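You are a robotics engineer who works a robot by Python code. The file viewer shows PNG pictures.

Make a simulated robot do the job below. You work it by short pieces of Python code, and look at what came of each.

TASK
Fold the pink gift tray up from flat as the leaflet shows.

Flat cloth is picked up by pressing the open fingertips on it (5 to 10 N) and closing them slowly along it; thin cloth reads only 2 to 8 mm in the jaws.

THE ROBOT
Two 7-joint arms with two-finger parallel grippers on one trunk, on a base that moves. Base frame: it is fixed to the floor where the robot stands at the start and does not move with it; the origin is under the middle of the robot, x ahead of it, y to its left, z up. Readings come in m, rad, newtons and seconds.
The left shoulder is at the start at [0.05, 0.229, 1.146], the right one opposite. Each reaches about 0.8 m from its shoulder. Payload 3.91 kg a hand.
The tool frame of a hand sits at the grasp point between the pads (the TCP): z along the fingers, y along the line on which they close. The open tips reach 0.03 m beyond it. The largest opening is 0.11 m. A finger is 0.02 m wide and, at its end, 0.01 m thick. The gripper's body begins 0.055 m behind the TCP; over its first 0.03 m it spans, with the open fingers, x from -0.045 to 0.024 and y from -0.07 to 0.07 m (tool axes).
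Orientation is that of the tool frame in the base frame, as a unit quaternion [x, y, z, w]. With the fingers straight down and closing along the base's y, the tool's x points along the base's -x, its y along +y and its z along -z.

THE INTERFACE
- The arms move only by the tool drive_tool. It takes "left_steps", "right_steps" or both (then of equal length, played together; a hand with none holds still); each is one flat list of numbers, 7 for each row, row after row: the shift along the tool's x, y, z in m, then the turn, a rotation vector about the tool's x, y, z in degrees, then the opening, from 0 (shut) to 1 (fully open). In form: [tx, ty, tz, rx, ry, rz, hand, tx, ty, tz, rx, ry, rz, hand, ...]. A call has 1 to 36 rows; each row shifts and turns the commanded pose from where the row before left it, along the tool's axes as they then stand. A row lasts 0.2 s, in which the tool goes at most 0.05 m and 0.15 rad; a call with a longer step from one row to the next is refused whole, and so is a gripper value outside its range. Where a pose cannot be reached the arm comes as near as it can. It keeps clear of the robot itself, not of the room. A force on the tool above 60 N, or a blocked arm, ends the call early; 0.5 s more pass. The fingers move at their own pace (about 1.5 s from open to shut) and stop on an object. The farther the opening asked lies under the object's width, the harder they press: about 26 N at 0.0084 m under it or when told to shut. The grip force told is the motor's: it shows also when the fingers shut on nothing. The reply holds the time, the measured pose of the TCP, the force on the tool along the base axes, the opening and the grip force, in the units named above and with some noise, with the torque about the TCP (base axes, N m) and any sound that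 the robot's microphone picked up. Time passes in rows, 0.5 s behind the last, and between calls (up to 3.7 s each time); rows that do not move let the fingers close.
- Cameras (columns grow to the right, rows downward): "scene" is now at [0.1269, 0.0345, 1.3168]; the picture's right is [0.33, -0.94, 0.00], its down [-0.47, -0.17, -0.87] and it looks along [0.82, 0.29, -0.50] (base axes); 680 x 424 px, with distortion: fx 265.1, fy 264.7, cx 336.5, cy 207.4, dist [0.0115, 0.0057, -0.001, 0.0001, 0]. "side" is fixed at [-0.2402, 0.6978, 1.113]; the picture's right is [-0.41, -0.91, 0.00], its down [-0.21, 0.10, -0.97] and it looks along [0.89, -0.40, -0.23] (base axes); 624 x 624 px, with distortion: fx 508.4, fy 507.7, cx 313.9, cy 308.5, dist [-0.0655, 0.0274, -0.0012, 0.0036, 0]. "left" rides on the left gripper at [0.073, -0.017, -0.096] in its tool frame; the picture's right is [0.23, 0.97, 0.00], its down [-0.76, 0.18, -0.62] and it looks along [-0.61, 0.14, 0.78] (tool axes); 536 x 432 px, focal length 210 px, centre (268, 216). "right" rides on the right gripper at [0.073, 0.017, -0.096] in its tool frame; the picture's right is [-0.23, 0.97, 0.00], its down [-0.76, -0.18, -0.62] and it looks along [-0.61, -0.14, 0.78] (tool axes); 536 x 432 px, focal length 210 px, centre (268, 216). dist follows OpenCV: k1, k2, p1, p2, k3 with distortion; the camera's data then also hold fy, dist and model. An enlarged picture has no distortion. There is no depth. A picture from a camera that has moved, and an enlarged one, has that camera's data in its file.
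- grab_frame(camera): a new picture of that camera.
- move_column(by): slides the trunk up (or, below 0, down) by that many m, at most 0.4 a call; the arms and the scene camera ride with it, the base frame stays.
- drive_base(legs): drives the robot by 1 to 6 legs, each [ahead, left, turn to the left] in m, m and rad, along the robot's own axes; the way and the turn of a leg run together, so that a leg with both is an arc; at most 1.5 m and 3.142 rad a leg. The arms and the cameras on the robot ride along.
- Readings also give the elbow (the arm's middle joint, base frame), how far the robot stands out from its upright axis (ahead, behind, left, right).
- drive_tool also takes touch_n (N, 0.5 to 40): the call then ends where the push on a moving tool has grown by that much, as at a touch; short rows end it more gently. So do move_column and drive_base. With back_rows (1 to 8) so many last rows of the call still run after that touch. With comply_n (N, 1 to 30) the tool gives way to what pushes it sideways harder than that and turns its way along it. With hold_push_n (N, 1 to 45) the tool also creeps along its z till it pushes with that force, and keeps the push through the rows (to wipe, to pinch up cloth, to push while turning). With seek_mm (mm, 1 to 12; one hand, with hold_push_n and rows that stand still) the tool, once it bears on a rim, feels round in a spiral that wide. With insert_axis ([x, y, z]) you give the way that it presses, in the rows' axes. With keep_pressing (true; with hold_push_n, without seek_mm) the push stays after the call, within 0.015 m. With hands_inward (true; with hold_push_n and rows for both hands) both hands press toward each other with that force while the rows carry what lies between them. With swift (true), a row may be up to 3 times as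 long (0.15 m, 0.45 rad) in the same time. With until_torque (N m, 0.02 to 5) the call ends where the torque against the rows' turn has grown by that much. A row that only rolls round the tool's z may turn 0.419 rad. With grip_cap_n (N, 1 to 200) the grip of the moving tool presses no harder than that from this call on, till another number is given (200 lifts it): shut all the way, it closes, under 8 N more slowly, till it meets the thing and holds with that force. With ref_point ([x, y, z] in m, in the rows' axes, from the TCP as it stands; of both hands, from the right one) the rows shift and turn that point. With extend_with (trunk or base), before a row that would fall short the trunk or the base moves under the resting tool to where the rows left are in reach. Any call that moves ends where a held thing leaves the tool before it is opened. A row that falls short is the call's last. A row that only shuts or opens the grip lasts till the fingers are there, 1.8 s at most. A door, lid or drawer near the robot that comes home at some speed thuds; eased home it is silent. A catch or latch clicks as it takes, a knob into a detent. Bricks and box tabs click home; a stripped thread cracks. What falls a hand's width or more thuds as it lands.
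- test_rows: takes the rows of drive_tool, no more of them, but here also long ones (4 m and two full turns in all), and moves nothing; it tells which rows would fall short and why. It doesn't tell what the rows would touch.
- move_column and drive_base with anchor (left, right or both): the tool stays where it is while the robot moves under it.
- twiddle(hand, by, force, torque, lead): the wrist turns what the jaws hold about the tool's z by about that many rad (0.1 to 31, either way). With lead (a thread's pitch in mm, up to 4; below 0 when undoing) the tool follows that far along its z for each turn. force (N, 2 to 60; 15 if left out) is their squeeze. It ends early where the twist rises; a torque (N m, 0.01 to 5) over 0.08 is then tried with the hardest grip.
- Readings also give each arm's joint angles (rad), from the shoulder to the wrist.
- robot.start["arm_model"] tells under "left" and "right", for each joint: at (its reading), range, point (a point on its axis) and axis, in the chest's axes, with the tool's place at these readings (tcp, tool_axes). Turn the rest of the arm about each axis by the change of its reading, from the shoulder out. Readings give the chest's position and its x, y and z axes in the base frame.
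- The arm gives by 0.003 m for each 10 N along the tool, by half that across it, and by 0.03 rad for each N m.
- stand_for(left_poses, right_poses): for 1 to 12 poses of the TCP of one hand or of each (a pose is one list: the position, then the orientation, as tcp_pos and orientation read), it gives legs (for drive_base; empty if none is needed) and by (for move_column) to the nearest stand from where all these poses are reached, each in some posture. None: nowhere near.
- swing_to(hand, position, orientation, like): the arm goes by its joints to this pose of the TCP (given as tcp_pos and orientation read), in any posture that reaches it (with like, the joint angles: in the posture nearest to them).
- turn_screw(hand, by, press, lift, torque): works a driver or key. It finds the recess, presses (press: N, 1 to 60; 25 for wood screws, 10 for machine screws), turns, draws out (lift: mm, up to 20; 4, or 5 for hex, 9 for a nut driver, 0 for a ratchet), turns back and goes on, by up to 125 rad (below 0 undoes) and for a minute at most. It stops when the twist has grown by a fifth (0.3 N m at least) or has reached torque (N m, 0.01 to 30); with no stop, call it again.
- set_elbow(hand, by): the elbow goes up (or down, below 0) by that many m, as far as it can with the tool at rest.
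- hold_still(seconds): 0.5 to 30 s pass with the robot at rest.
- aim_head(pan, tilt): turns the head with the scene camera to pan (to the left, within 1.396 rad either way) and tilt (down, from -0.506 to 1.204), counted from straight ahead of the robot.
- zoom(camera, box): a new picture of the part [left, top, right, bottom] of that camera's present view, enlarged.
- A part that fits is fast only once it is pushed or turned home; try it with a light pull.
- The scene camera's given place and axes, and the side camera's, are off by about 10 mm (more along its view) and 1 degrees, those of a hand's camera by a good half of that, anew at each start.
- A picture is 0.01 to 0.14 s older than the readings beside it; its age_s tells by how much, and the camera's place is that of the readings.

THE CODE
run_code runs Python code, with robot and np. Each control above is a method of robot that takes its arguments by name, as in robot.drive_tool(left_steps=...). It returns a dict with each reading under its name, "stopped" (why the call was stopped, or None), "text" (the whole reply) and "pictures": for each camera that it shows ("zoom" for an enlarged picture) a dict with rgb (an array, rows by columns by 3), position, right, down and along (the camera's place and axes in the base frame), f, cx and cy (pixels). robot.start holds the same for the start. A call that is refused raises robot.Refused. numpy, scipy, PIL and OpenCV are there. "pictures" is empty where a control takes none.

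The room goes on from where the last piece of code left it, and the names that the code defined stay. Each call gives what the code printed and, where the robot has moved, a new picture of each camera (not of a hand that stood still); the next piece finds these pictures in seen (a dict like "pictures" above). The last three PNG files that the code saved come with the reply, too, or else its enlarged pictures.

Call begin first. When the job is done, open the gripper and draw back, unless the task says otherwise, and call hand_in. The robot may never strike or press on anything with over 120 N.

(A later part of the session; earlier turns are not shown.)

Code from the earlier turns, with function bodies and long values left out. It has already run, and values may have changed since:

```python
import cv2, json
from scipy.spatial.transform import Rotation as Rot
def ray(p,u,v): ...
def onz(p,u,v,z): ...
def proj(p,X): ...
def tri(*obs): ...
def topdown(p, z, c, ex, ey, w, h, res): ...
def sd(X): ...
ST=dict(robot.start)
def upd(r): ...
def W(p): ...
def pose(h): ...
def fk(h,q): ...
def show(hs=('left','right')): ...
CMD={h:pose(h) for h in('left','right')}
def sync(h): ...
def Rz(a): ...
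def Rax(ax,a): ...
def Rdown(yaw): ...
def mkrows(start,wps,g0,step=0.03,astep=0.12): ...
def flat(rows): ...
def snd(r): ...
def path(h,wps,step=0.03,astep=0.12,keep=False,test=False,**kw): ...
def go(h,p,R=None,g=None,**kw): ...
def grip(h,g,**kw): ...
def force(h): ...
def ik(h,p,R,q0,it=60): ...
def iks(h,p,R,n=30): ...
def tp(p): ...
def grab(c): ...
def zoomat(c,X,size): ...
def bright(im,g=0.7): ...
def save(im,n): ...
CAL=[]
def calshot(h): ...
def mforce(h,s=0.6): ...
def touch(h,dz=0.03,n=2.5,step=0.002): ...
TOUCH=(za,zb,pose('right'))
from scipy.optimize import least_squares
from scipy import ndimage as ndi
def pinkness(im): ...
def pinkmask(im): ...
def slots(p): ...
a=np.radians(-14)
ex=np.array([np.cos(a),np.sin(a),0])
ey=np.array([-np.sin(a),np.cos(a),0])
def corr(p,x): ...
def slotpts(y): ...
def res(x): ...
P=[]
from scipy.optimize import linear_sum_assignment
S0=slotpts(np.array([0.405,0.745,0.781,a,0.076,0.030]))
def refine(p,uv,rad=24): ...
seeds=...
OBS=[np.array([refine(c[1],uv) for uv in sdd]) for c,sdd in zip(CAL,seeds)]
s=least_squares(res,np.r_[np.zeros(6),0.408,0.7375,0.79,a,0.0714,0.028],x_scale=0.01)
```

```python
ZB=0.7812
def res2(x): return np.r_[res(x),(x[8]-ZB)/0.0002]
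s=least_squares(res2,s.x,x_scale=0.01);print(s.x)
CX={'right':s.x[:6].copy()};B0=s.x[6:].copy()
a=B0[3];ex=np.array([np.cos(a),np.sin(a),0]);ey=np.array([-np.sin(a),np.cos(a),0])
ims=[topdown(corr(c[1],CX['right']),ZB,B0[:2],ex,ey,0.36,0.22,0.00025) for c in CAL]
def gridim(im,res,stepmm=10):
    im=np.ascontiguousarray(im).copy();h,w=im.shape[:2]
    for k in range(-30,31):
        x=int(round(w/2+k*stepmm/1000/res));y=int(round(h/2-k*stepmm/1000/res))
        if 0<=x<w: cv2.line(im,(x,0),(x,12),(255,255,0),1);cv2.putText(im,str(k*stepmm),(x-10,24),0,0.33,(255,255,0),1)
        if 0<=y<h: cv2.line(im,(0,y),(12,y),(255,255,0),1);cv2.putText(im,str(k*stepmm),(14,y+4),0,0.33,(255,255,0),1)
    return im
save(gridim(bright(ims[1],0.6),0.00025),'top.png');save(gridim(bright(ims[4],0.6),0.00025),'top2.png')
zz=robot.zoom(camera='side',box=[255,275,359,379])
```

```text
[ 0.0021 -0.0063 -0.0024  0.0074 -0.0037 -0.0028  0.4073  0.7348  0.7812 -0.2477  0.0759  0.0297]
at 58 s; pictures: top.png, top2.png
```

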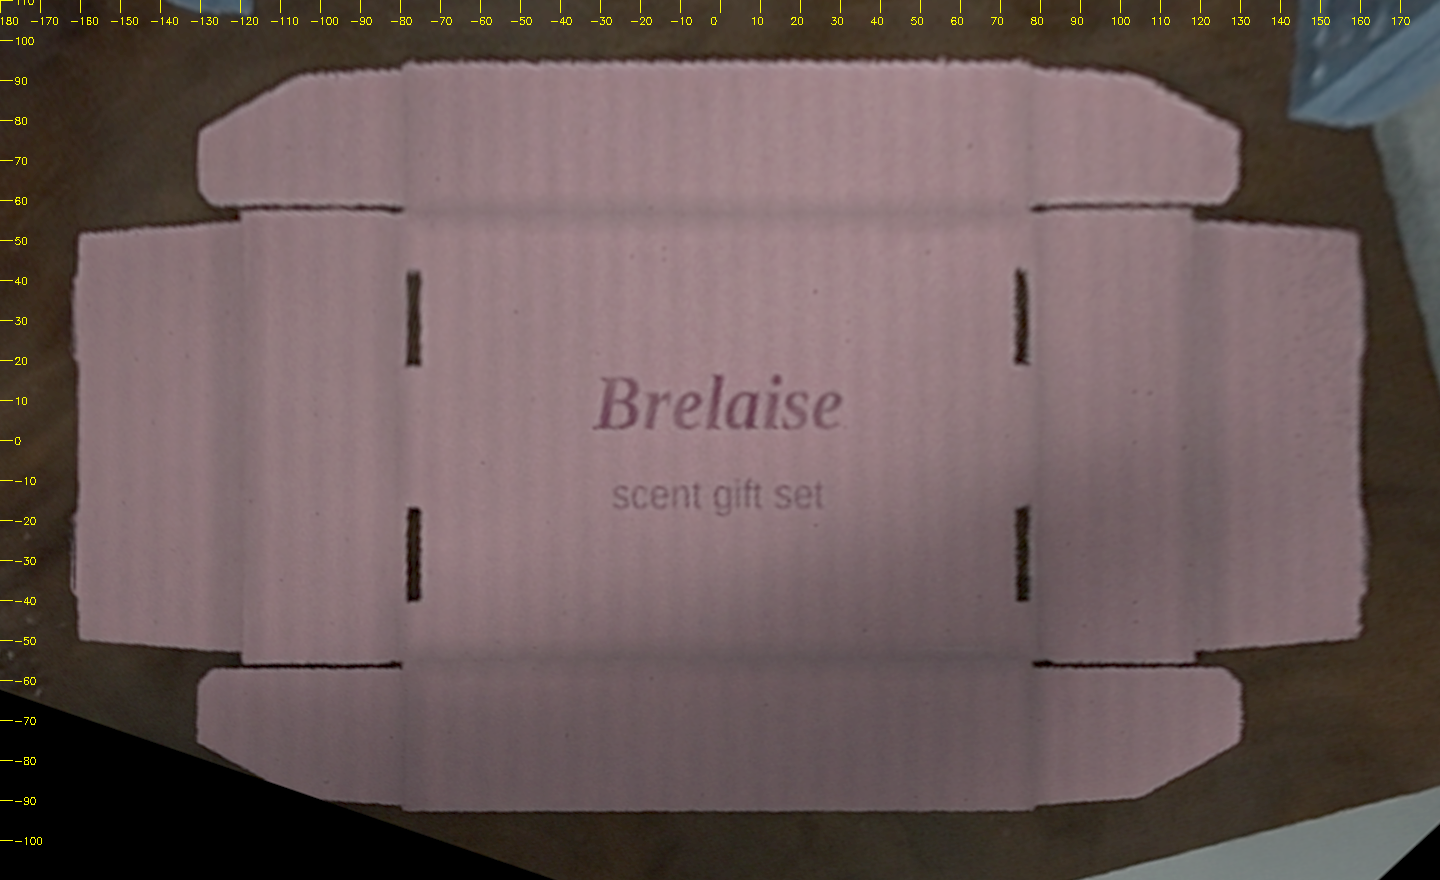

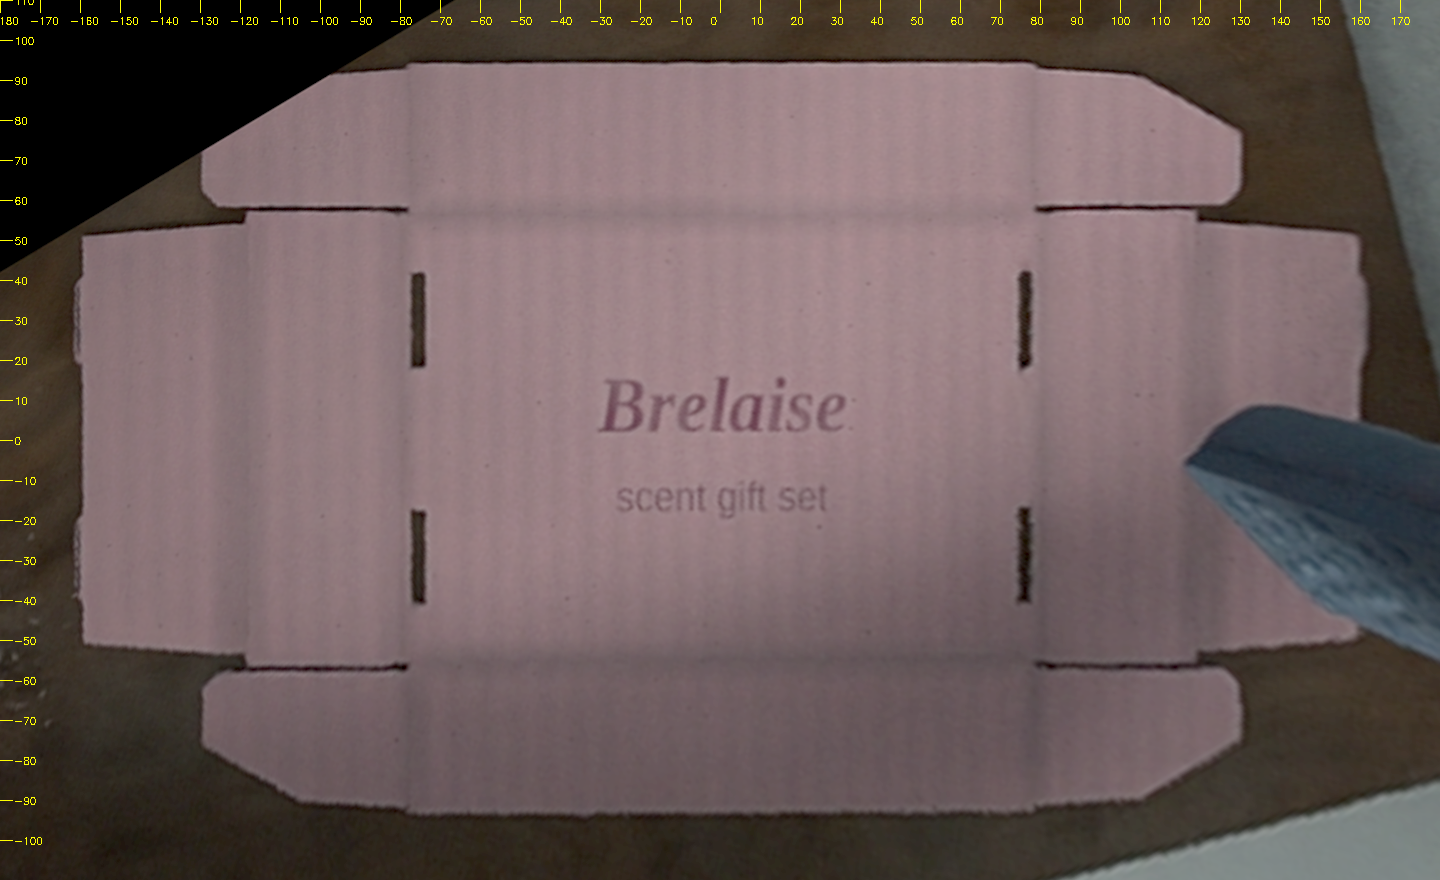

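```python
LX,LY,HW=0.0795,0.0555,0.0382
def Rx(a): return Rax([1,0,0],a)
def Ry(a): return Rax([0,1,0],a)
def model(st):
    # st: x,y,yaw, walls wN(y<0) wP(y>0); ears e[sx][sy]; ends o,s,i per sx
    R0=Rz(st['yaw']);c=np.array([st['x'],st['y'],st.get('z',ZB)]);out={}
    def put(n,P): out[n]=(np.array(P)@R0.T)+c
    put('base',[[-LX,-LY,0],[LX,-LY,0],[LX,LY,0],[-LX,LY,0]])
    for sx in(-1,1):
        for sy in(-1,1): put('slot%d%d'%(sx,sy),np.array([[.0742,.018,0],[.0777,.018,0],[.0777,.0415,0],[.0742,.0415,0]])*[sx,sy,1])
    for sy,n in((-1,'N'),(1,'P')):
        Rw=Rx(st.get('w'+n,0));o=np.array([0,LY,0])
        put('w'+n,(np.array([[-.0785,0,0],[-.0785,HW,0],[.0785,HW,0],[.0785,0,0]])@Rw.T+o)*[1,sy,1])
        for sx,m in((-1,'L'),(1,'R')):
            E=np.array([[0,.0023,0],[.0475,.0023,0],[.0515,.0065,0],[.0515,.0205,0],[.027,.035,0],[0,.0365,0]])@Ry(-st.get('e'+m+n,0)).T+[.0785,0,0]
            put('e'+m+n,(E@Rw.T+o)*[sx,sy,1])
    for sx,m in((-1,'L'),(1,'R')):
        a1=st.get('o'+m,0);a2=a1+st.get('s'+m,0);a3=a2+st.get('i'+m,0)
        o=np.array([LX,0,0]);R=Ry(-a1)
        put('o'+m,(np.array([[0,-.0567,0],[.0395,-.0567,0],[.0395,.0567,0],[0,.0567,0]])@R.T+o)*[sx,1,1])
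        o=o+R@[.0395,0,0];R=Ry(-a2)
        put('s'+m,(np.array([[0,-.054,0],[.005,-.0537,0],[.005,.0537,0],[0,.054,0]])@R.T+o)*[sx,1,1])
        o=o+R@[.005,0,0];R=Ry(-a3)
        put('i'+m,(np.array([[0,-.0537,0],[.036,-.0507,0],[.036,-.041,0],[.0378,-.039,0],[.0378,-.021,0],[.036,-.019,0],[.036,.019,0],[.0378,.021,0],[.0378,.039,0],[.036,.041,0],[.036,.0507,0],[0,.0537,0]])@R.T+o)*[sx,1,1])
    return out
def overlay(p,st,k=1.5,extra=None):
    im=cv2.resize(bright(p['rgb'],0.65),None,fx=k,fy=k,interpolation=cv2.INTER_CUBIC)
    if st is not None:
        for n,P in model(st).items():
            uv=((proj(p,P)+0.5)*k-0.5)*16
            cv2.polylines(im,[uv.round().astype(np.int32)],True,(0,255,80),1,cv2.LINE_AA,4)
    if extra is not None:
        for P in extra:
            uv=((proj(p,P)+0.5)*k-0.5)*16
            cv2.polylines(im,[uv.round().astype(np.int32)],True,(255,255,0),1,cv2.LINE_AA,4)
    return im
def fingers(h):
    p,R=pose(h);w=ST[h+'_grip_width']/2;out=[]
    for sg in(-1,1): out.append(np.array([[-.01,sg*w,.03],[.01,sg*w,.03],[.01,sg*(w+.01),.03],[-.01,sg*(w+.01),.03]])@R.T+p)
    return out
B=dict(x=B0[0],y=B0[1],yaw=np.degrees(B0[3]))
go('right',[0.40,0.80,0.95],Rdown(-195));upd(robot.hold_still(seconds=0.5))
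zs=zoomat('scene',[B['x'],B['y'],ZB+0.01],0.40);zd=zoomat('side',[B['x'],B['y'],ZB+0.01],0.30)
save(overlay(zs,B,2),'a.png');save(overlay(zd,B,2),'b.png')
```

```text
at 60 s; pictures: scene, right, side, a.png, b.png
```

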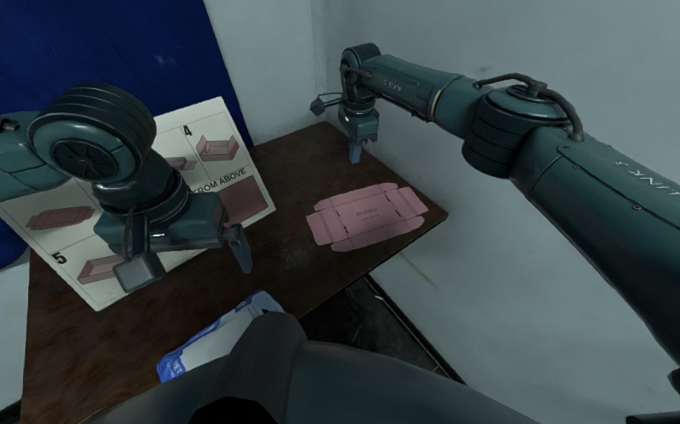

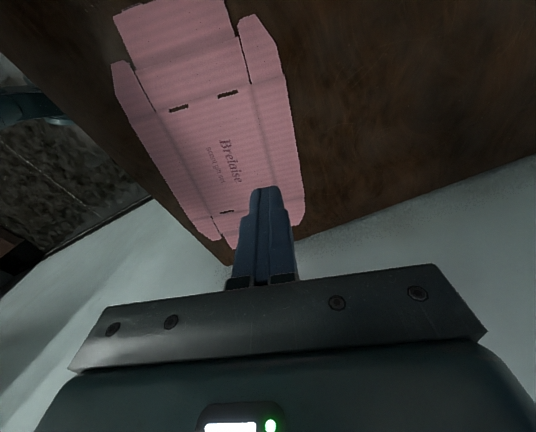

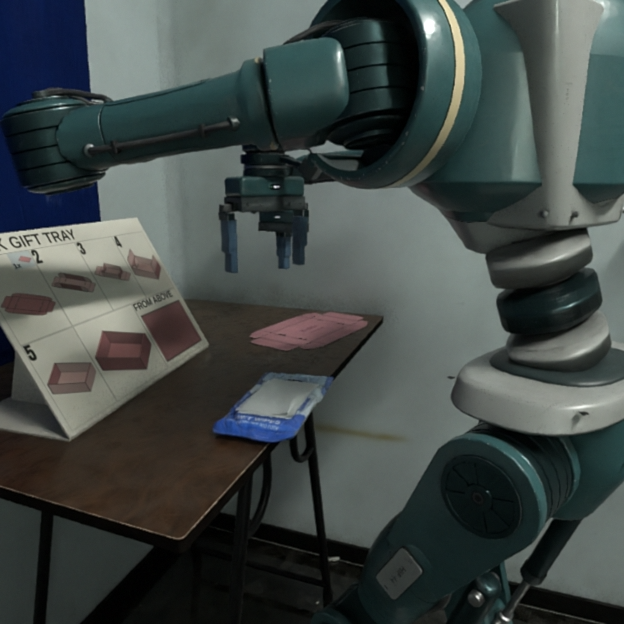

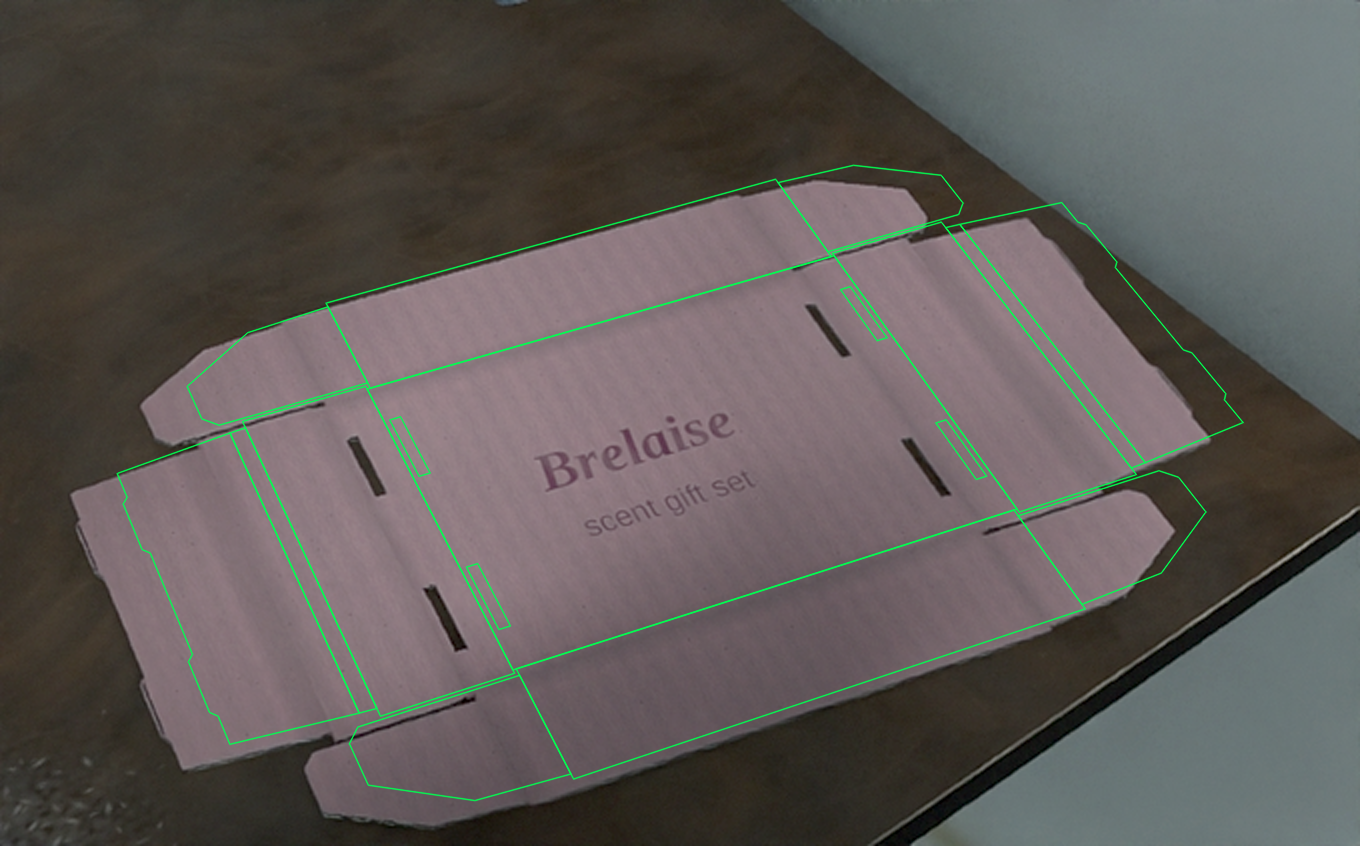

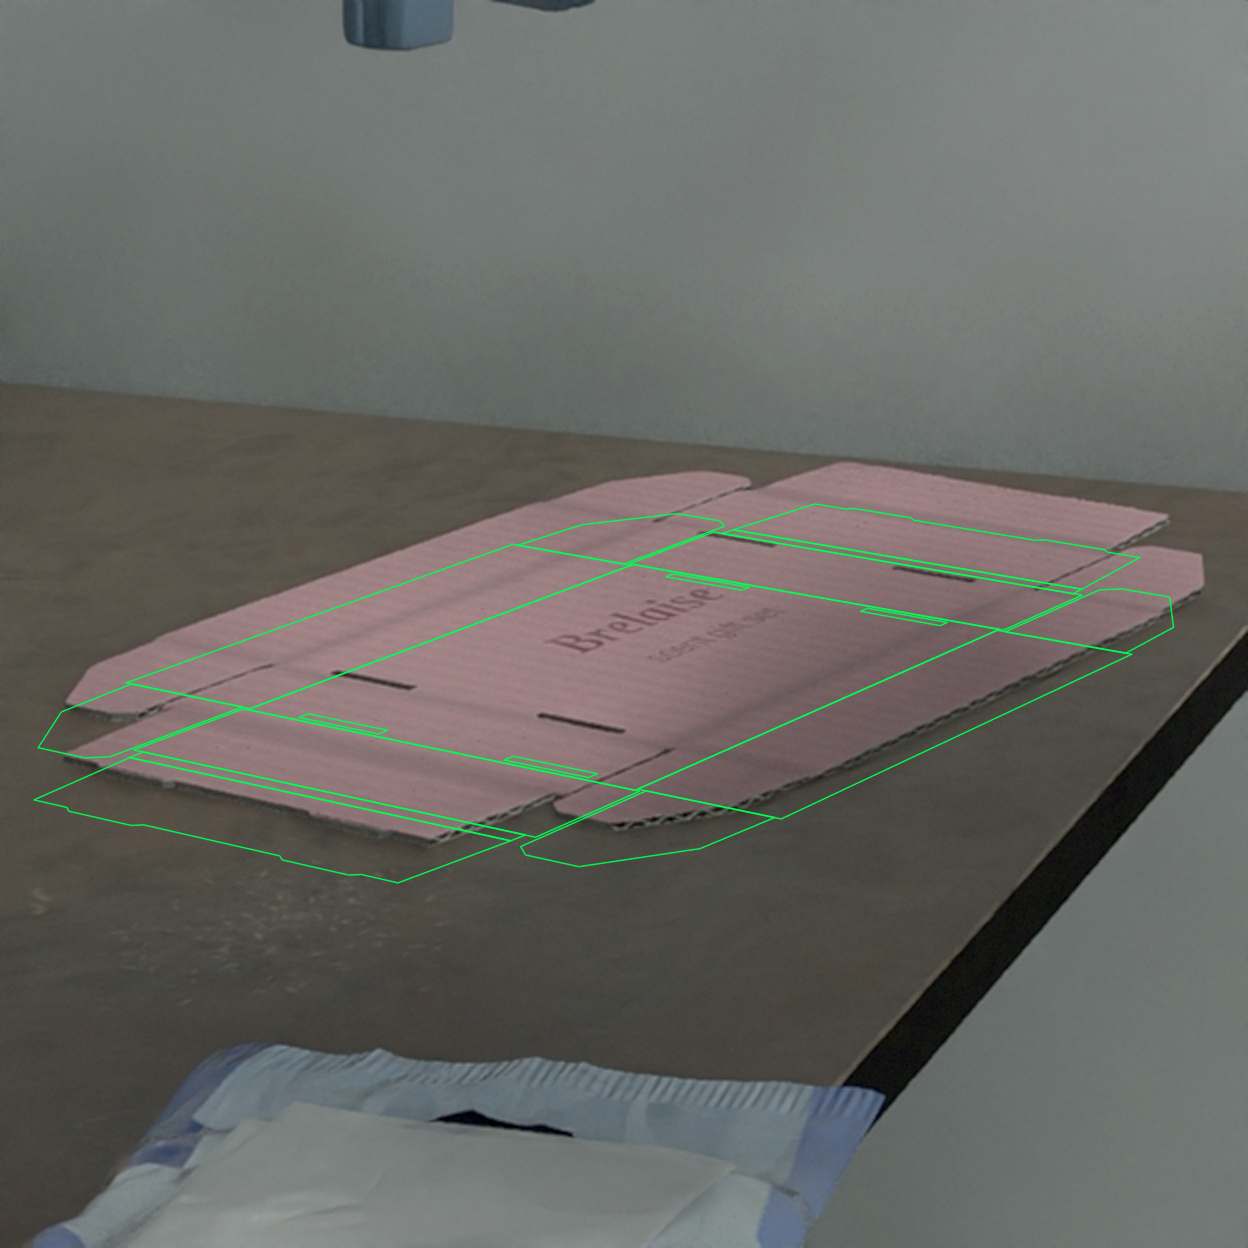

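```python
def BP(st,x,y,z=0): return np.array([st['x'],st['y'],st.get('z',ZB)])+Rz(st['yaw'])@np.array([x,y,z])
def calcam(p,pts,k=2):
    X=np.array([BP(B,x,y) for (x,y),uv in pts]);U=(np.array([uv for _,uv in pts])+0.5)/k-0.5
    s=least_squares(lambda x:np.r_[(proj(corr(p,x),X)-U).ravel()/0.7,x[:3]/0.012,x[3:]/0.017],np.zeros(6),x_scale=0.01)
    print(s.x,np.abs(s.fun).max().round(2));return s.x
I=(.1603,.0507);SL=(.0759,.0297);E=(.130,.076)
def q4(t,uvs): return [((sx*t[0],sy*t[1]),uv) for (sx,sy),uv in zip([(-1,1),(-1,-1),(1,1),(1,-1)],uvs) if uv is not None]
CX['scene']=calcam(zs,q4(I,[(71,493),(183,768),(1028,218),(1210,440)])+q4(SL,[(367,466),(445,618),(828,331),(926,467)])+q4(E,[(141,405),(323,813),(906,188),(1174,530)]))
CX['side']=calcam(zd,q4(I,[(64,757),(431,840),(845,462),(1168,515)])+q4(SL,[(373,680),(581,723),(737,539),(934,574)])+q4(E,[(66,702),(613,825),None,(1202,554)]))
CX['left']=np.zeros(6)
def cz(c,X,size): return corr(zoomat(c,X,size),CX[c])
def cg(c): return corr(grab(c),CX[c])
p=cg('scene');
sc=corr(zs,CX['scene']);sdc=corr(zd,CX['side'])
ZT=0.7785
print('front edge',[onz(sc,u/2,v/2,ZT) for u,v in[(876,845),(1358,508)]],[onz(sdc,u/2,v/2,ZT) for u,v in[(1247,628),(835,1082)]])
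print('right edge',[onz(sc,u/2,v/2,ZT) for u,v in[(782,0),(1359,418)]])
print('wipes',onz(sdc,885/2,1095/2,ZT+0.005),onz(sdc,250/2,1045/2,ZT+0.005))
print('leaflet',onz(p,276,209,ZT),onz(p,94,310,ZT))
pt=corr(TOUCH[0],CX['side']);pp,RR=TOUCH[2]
box=np.array([[-.01,-.01,.03],[.01,-.01,.03],[.01,.01,.03],[-.01,.01,.03]])@RR.T+pp
save(overlay(sc,B,2),'a.png');save(overlay(pt,B,2,[box]),'b.png')
save(overlay(corr(TOUCH[1],CX['right']),None,1.5,[box]),'c.png')
```

```text
[ 0.0061 -0.0028  0.0102  0.0038  0.0088  0.0013] 1.46
[-0.007   0.001   0.0054 -0.0081 -0.0005 -0.0021] 1.88
front edge [array([0.3746, 0.603 , 0.7785]), array([0.5674, 0.6048, 0.7785])] [array([0.4626, 0.6044, 0.7785]), array([0.1452, 0.6045, 0.7785])]
right edge [array([0.5868, 0.874 , 0.7785]), array([0.5956, 0.6275, 0.7785])]
wipes [0.1303 0.5901 0.7835] [0.1133 0.7075 0.7835]
leaflet [0.2118 0.8942 0.7785] [-0.214   0.8596  0.7785]
at 60 s; pictures: a.png, b.png, c.png
```

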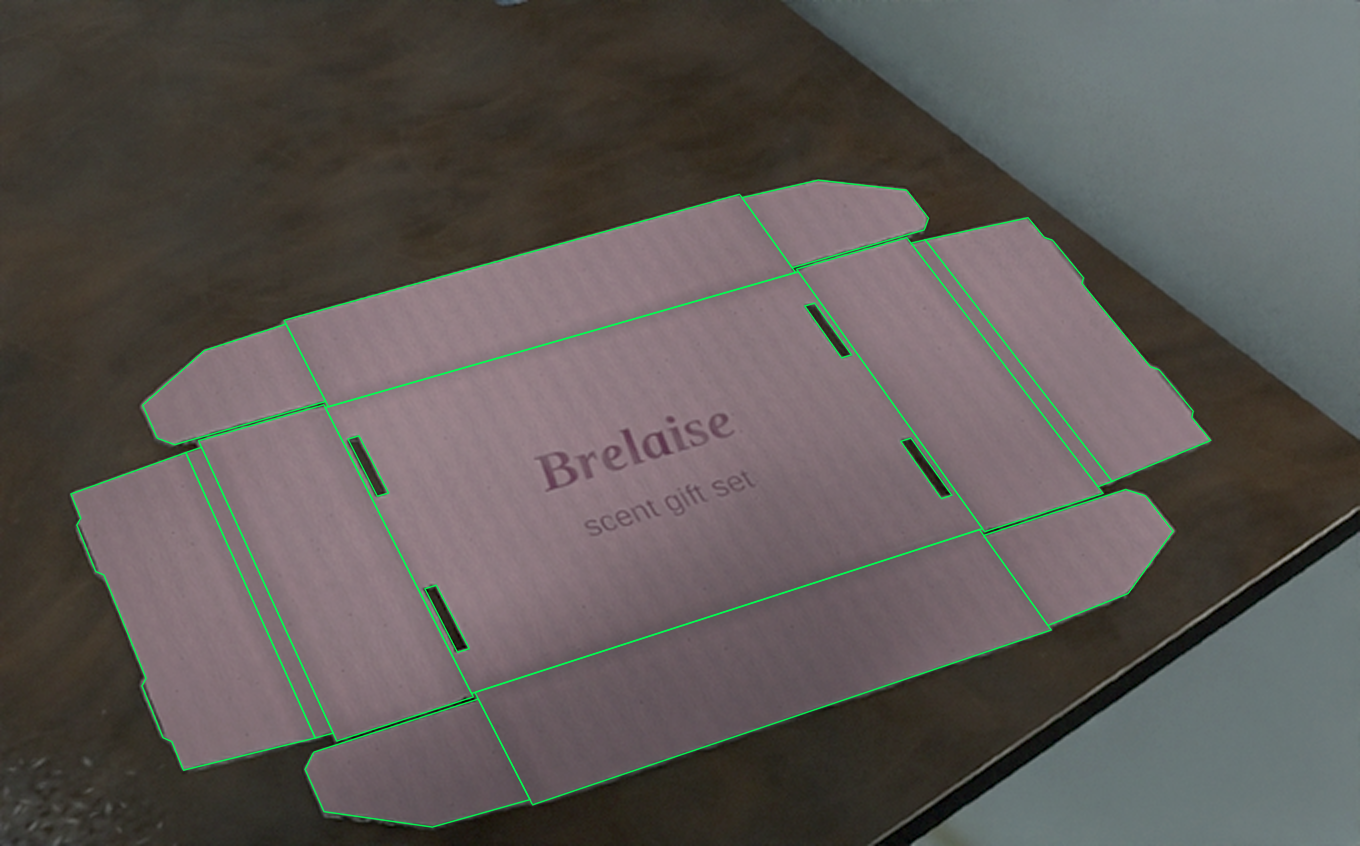

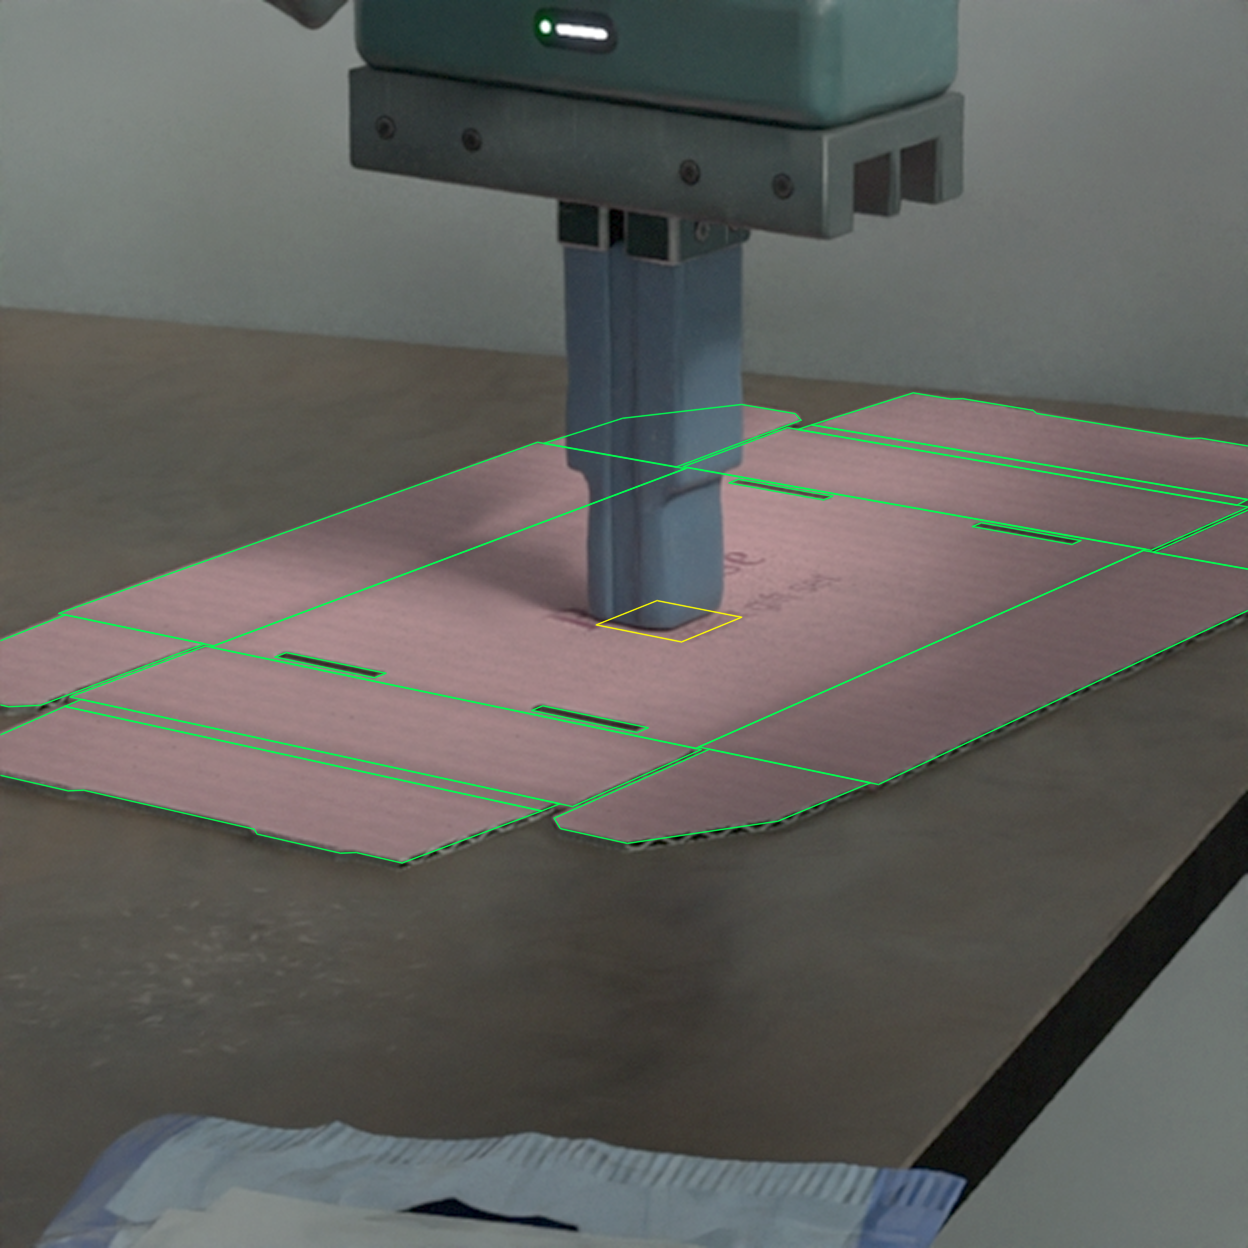

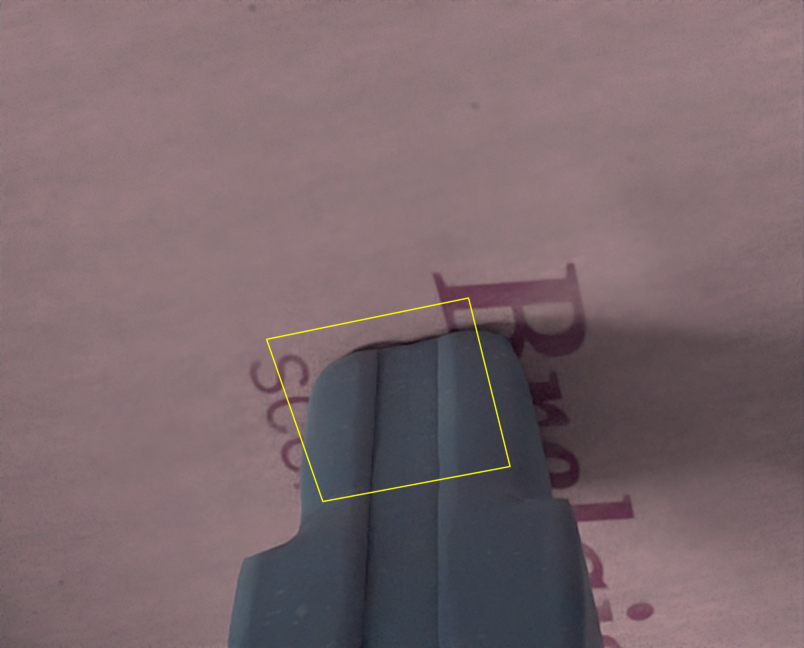

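```python
def settle(h,p,R,tol=0.0006,n=2):
    for i in range(n):
        pp,RR=pose(h);e=np.array(p)-pp;er=Rot.from_matrix(R@RR.T).as_rotvec()
        if np.linalg.norm(e)<tol and np.linalg.norm(er)<0.006:break
        c,Rc=CMD[h];go(h,c+e,Rot.from_rotvec(er).as_matrix()@Rc,keep=True)
def tipbox(h):
    p,R=pose(h);w=ST[h+'_grip_width']/2+0.01
    return np.array([[-.01,-w,.03],[.01,-w,.03],[.01,w,.03],[-.01,w,.03]])@R.T+p
ims=[];ims2=[]
for y in(-200,-110,-200,-290):
    go('right',[0.33,0.70,0.84],Rdown(y));e0=pose('right')[0]-[0.33,0.70,0.84];settle('right',[0.33,0.70,0.84],Rdown(y));print(e0,pose('right')[0])
    X=pose('right')[0]-[0,0,0.02]
    for c,L in(('side',ims),('scene',ims2)):
        z=cz(c,X,0.1);u,v=proj(z,X)[0];im=overlay(z,None,2,[tipbox('right')]);u=int(2*u);v=int(2*v);L.append(im[v-150:v+150,u-150:u+150])
save(np.vstack([np.hstack(ims),np.hstack(ims2)]),'a.png')
```

```text
[-0.0011 -0.0005  0.0018] [0.3305 0.6992 0.8393]
[-0.0012  0.0002 -0.0008] [0.3309 0.6997 0.8395]
[-0.0007  0.0001  0.0006] [0.33   0.699  0.8392]
[-0.0004  0.0014  0.0024] [0.3283 0.6993 0.8396]
at 75 s; pictures: scene, right, side, a.png
```

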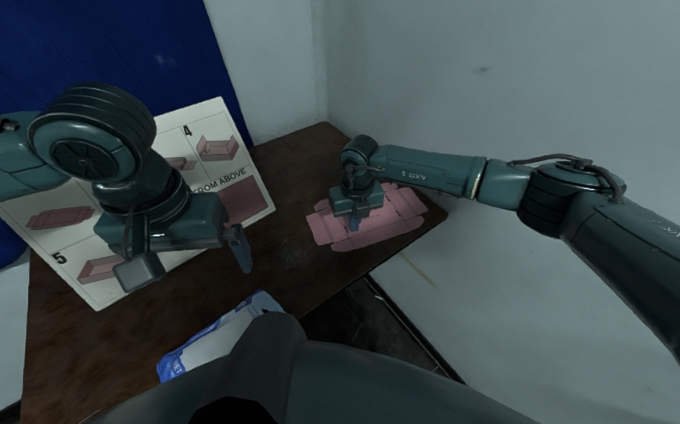

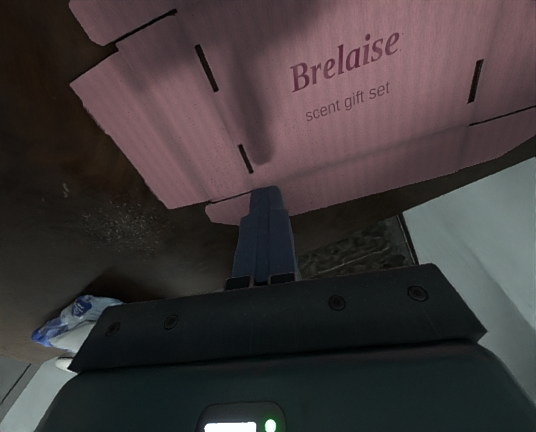

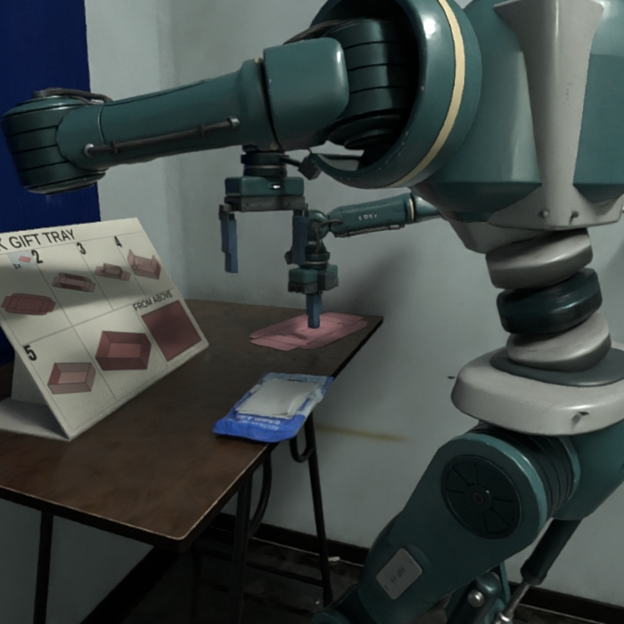

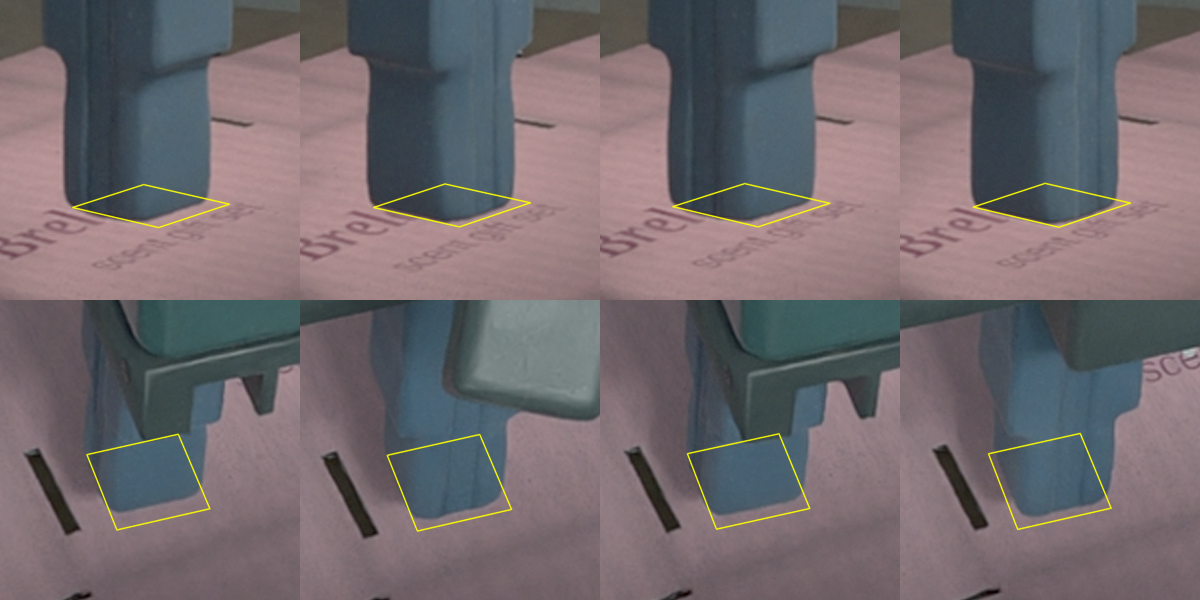

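```python
WOFF=np.array([0,-0.002,0.0])
def fixw(p): p=dict(p);p['position']=p['position']+WOFF;return p
def cz(c,X,size): 
    p=corr(zoomat(c,X,size),CX[c]);return fixw(p)
def cg(c): return fixw(corr(grab(c),CX[c]))
B['y']-=0.002
R=Rdown(-270+B['yaw'])
go('right',[B['x'],B['y'],0.85],R,0.75);grip('right',0.75)
go('right',[B['x'],B['y'],0.818],R,keep=True);settle('right',[B['x'],B['y'],0.818],R)
p,f=touch('right',0.012,2.5,0.001)
p0,R0=pose('right')
r=path('right',[(p0,R0,None,4),([0.33,0.70,p0[2]],Rdown(-270),None,20)],hold_push_n=7);print(r['text'])
show(['right'])
go('right',pose('right')[0]+[0,0,0.03]);go('right',[0.40,0.80,0.95],Rdown(-240),keep=True)
B2=dict(x=0.33,y=0.70,yaw=0)
zs=cz('scene',[0.33,0.70,ZB+0.01],0.40);save(overlay(zs,B2,2),'a.png')
```

```text
>> stopped in row 9 (right hand): the force on the tool changed by as much as was asked; the commanded pose now lies on the row's line, as far along as the tool got
STOP stopped in row 9 (right hand): the force on the tool changed by as much as was asked; the commanded pose now lies on the row's line, as far along as the tool got
touch [0.4076 0.7333 0.8122] F [0.46 0.16 0.38]
t: 86.4
left_tcp_pos: [0.473, 0.4602, 1.0186]
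left_orientation: [-0.139, 0.99, 0.001, 0.0]
left_contact_force: [-0.4, 0.2, -0.1]
left_ft_torque: [0.01, 0.01, -0.01]
left_grip_width: 0.1099
left_grasp_force: 0.1
left_joint angles: [1.337, 0.801, -1.276, 2.3, 1.532, -1.775, 1.464]
left_elbow: [0.3442, 0.7231, 1.1482]
right_tcp_pos: [0.7239, 0.2715, 0.8115]
right_orientation: [0.921, 0.39, 0.003, -0.001]
right_contact_force: [2.4, 0.3, 7.4]
right_ft_torque: [0.0, 0.02, -0.09]
right_grip_width: 0.0814
right_grasp_force: 0.1
right_joint angles: [1.148, 0.377, -1.534, 1.265, -1.916, 1.339, 0.408]
right_elbow: [0.6062, 0.0048, 1.0756]
right joints allow a turn about the tool's z of: [2.967, -3.316]
trunk travel left (down, up): [-0.417, 0.086]
robot x, y, heading: [0.2019, 0.2234, 0.287]
stands out: [0.608, 0.295, 0.504, 0.388]
chest position: [0.2044, 0.2266, 1.1961]
chest axes: [[0.959, 0.2834, 0.0004], [-0.2834, 0.959, 0.0], [-0.0004, -0.0001, 1.0]]
head pan, tilt: [-0.099, 0.848]
right p [0.3308 0.6988 0.8115] z [ 0.     0.006 -1.   ] y [1. 0. 0.] F [1.5 1.9 7.4] w 0.0814 gf 0.1 elb [0.432 0.425 1.076] q [ 1.15  0.38 -1.53  1.26 -1.92  1.34  0.41]
t 86.4 stopped None
at 89 s; pictures: scene, right, side, a.png
```

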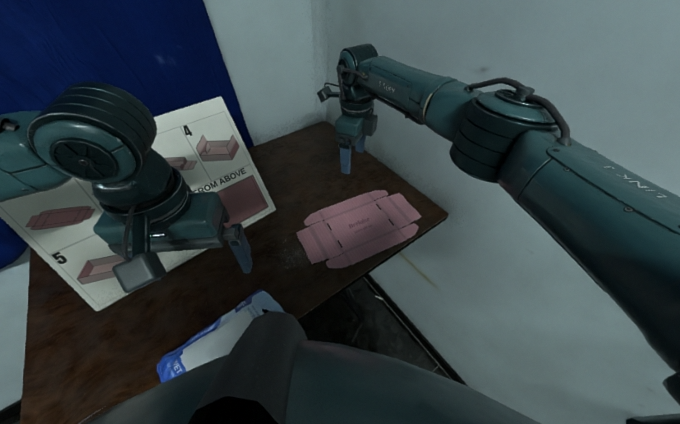

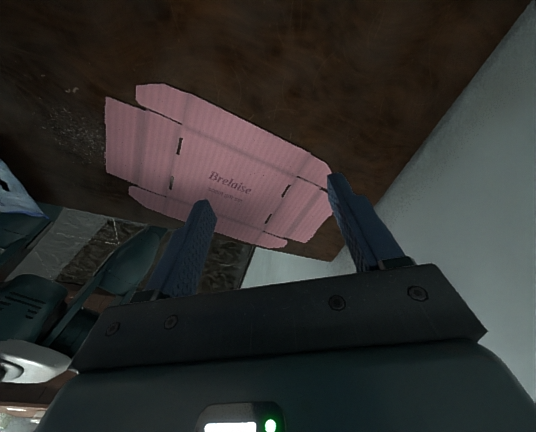

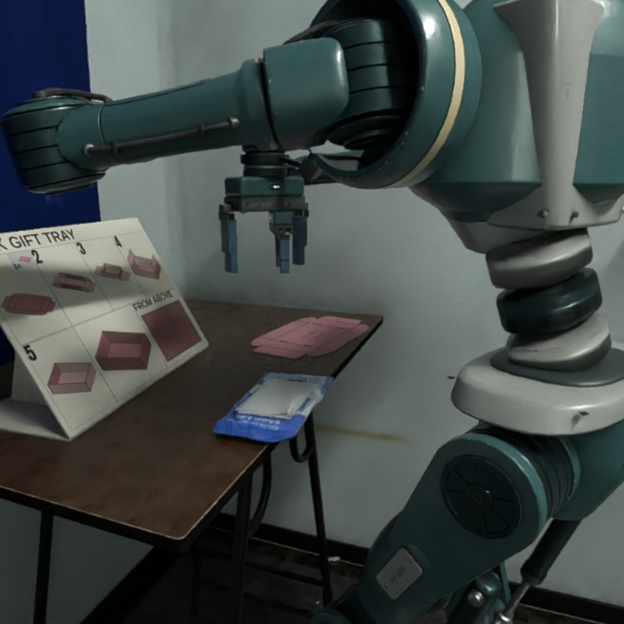

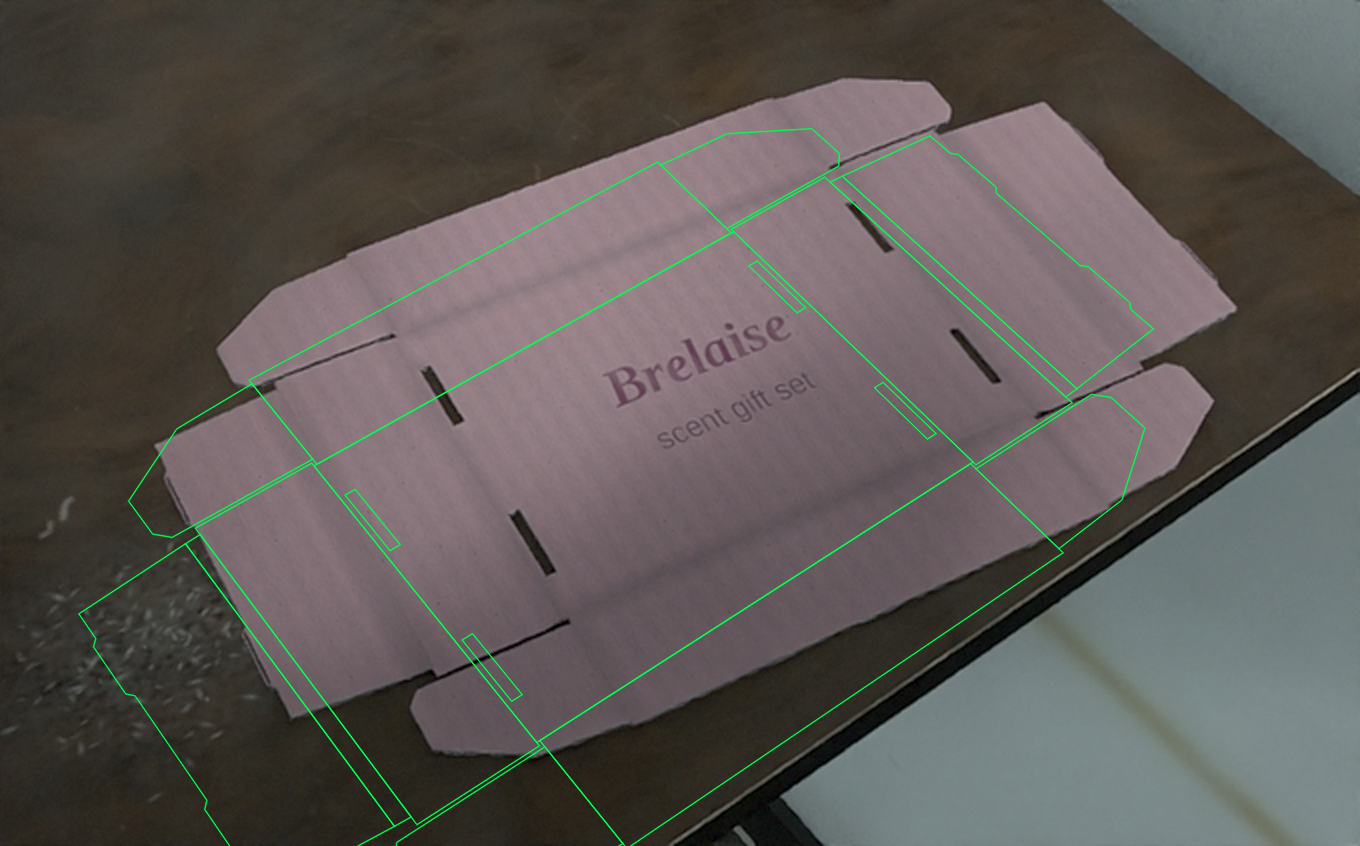

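```python
TH=0.002
def faces(st,cam):
    M=model(st);out={}
    for n,P in M.items():
        if n.startswith('slot'): out[n]=P;continue
        c=P.mean(0);nr=sum(np.cross(P[i]-c,P[(i+1)%len(P)]-c) for i in range(len(P)));nr/=np.linalg.norm(nr)
        nr=nr*SG[n]
        out[n]=P if (cam-c)@nr>0 else P-TH*nr
    return out
SG={}
for n,P in model(dict(x=0,y=0,yaw=0)).items():
    c=P.mean(0);SG[n]=np.sign(sum(np.cross(P[i]-c,P[(i+1)%len(P)]-c) for i in range(len(P)))[2])
def samples(st,p):
    F=faces(st,p['position']);pts=[];isl=[]
    for n,P in F.items():
        for i in range(len(P)):
            A_,B_=P[i],P[(i+1)%len(P)];k=max(1,int(NS[n][i]))
            t=(np.arange(k)+0.5)/k;pts.append(A_+t[:,None]*(B_-A_));isl+=[n.startswith('slot')]*k
    return np.vstack(pts),np.array(isl),F
NS={n:[np.linalg.norm(P[(i+1)%len(P)]-P[i])/0.003 for i in range(len(P))] for n,P in model(dict(x=0,y=0,yaw=0)).items()}
def prep(p):
    f=cv2.GaussianBlur(p['rgb'],(0,0),0.8).astype(float)
    m=(f[...,0]>1.18*f[...,1])&(f[...,2]>0.95*f[...,1])&(f[...,0]>36)
    m=ndi.binary_opening(m,iterations=1)
    occ=(f[...,2]>1.18*f[...,0])|(f[...,1]>1.22*f[...,0]);occ=ndi.binary_dilation(ndi.binary_opening(occ,iterations=2),iterations=5)
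    sdf=ndi.distance_transform_edt(~m)-ndi.distance_transform_edt(m);sdf=sdf-0.5*np.sign(sdf)
    return m,occ,cv2.GaussianBlur(sdf,(0,0),0.8)
def fit(st,pics,keys,scales=(12,5,2,1.2),verbose=True):
    st=dict(st);pre=[prep(p) for p in pics]
    sc=np.array([0.001 if k in'xyz' else 1.0 for k in keys])
    for k in keys: st.setdefault(k,0)
    for fs in scales:
        sel=[]
        for p,(m,occ,sdf) in zip(pics,pre):
            X,isl,F=samples(st,p);hh,ww=m.shape;r=np.zeros((hh,ww),np.uint8)
            for n,P in F.items():
                if not n.startswith('slot'): cv2.fillPoly(r,[(proj(p,P)*16).round().astype(np.int32)],1,8,4)
            r=ndi.binary_closing(r,iterations=3);d=ndi.distance_transform_edt(r)
            uv=proj(p,X);ok=(uv[:,0]>4)&(uv[:,0]<ww-5)&(uv[:,1]>4)&(uv[:,1]<hh-5)
            iu=np.clip(uv.round().astype(int),0,[ww-1,hh-1]);ok&=~occ[iu[:,1],iu[:,0]]
            vs=isl&((fs<4)&(np.abs(sdf[iu[:,1],iu[:,0]])<4))
            ok&=((d[iu[:,1],iu[:,0]]<1.8)&~isl)|vs;sel.append(ok)
        x0=np.array([st[k] for k in keys])/sc
        def f(x):
            s2=dict(st);s2.update(zip(keys,x*sc));o=[]
            for p,(m,occ,sdf),ok in zip(pics,pre,sel):
                uv=proj(p,samples(s2,p)[0][ok]) if ok.any() else np.zeros((0,2));o.append(ndi.map_coordinates(sdf,[uv[:,1],uv[:,0]],order=1,mode='nearest'))
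            return np.r_[np.concatenate(o),(x-x0)*0.05]
        def jac(x):
            f0=f(x);return np.stack([(f(x+0.1*e)-f0)/0.1 for e in np.eye(len(x))],1)
        s=least_squares(f,x0,jac=jac,loss='cauchy',f_scale=fs,max_nfev=12)
        st.update(zip(keys,s.x*sc))
    if verbose: print({k:round(float(v),4 if k in'xyz' else 1) for k,v in st.items()},'med',np.median(np.abs(s.fun)).round(2),'n',len(s.fun))
    return st
import time;t=time.time()
B=fit(dict(x=0.365,y=0.712,yaw=-7),[zs],['x','y','yaw']);print(time.time()-t)
save(overlay(zs,B,2),'a.png')
```

```text
{'x': 0.3674, 'y': 0.7152, 'yaw': -8.8} med 0.32 n 379
1.0421993732452393
at 89 s; pictures: a.png
```

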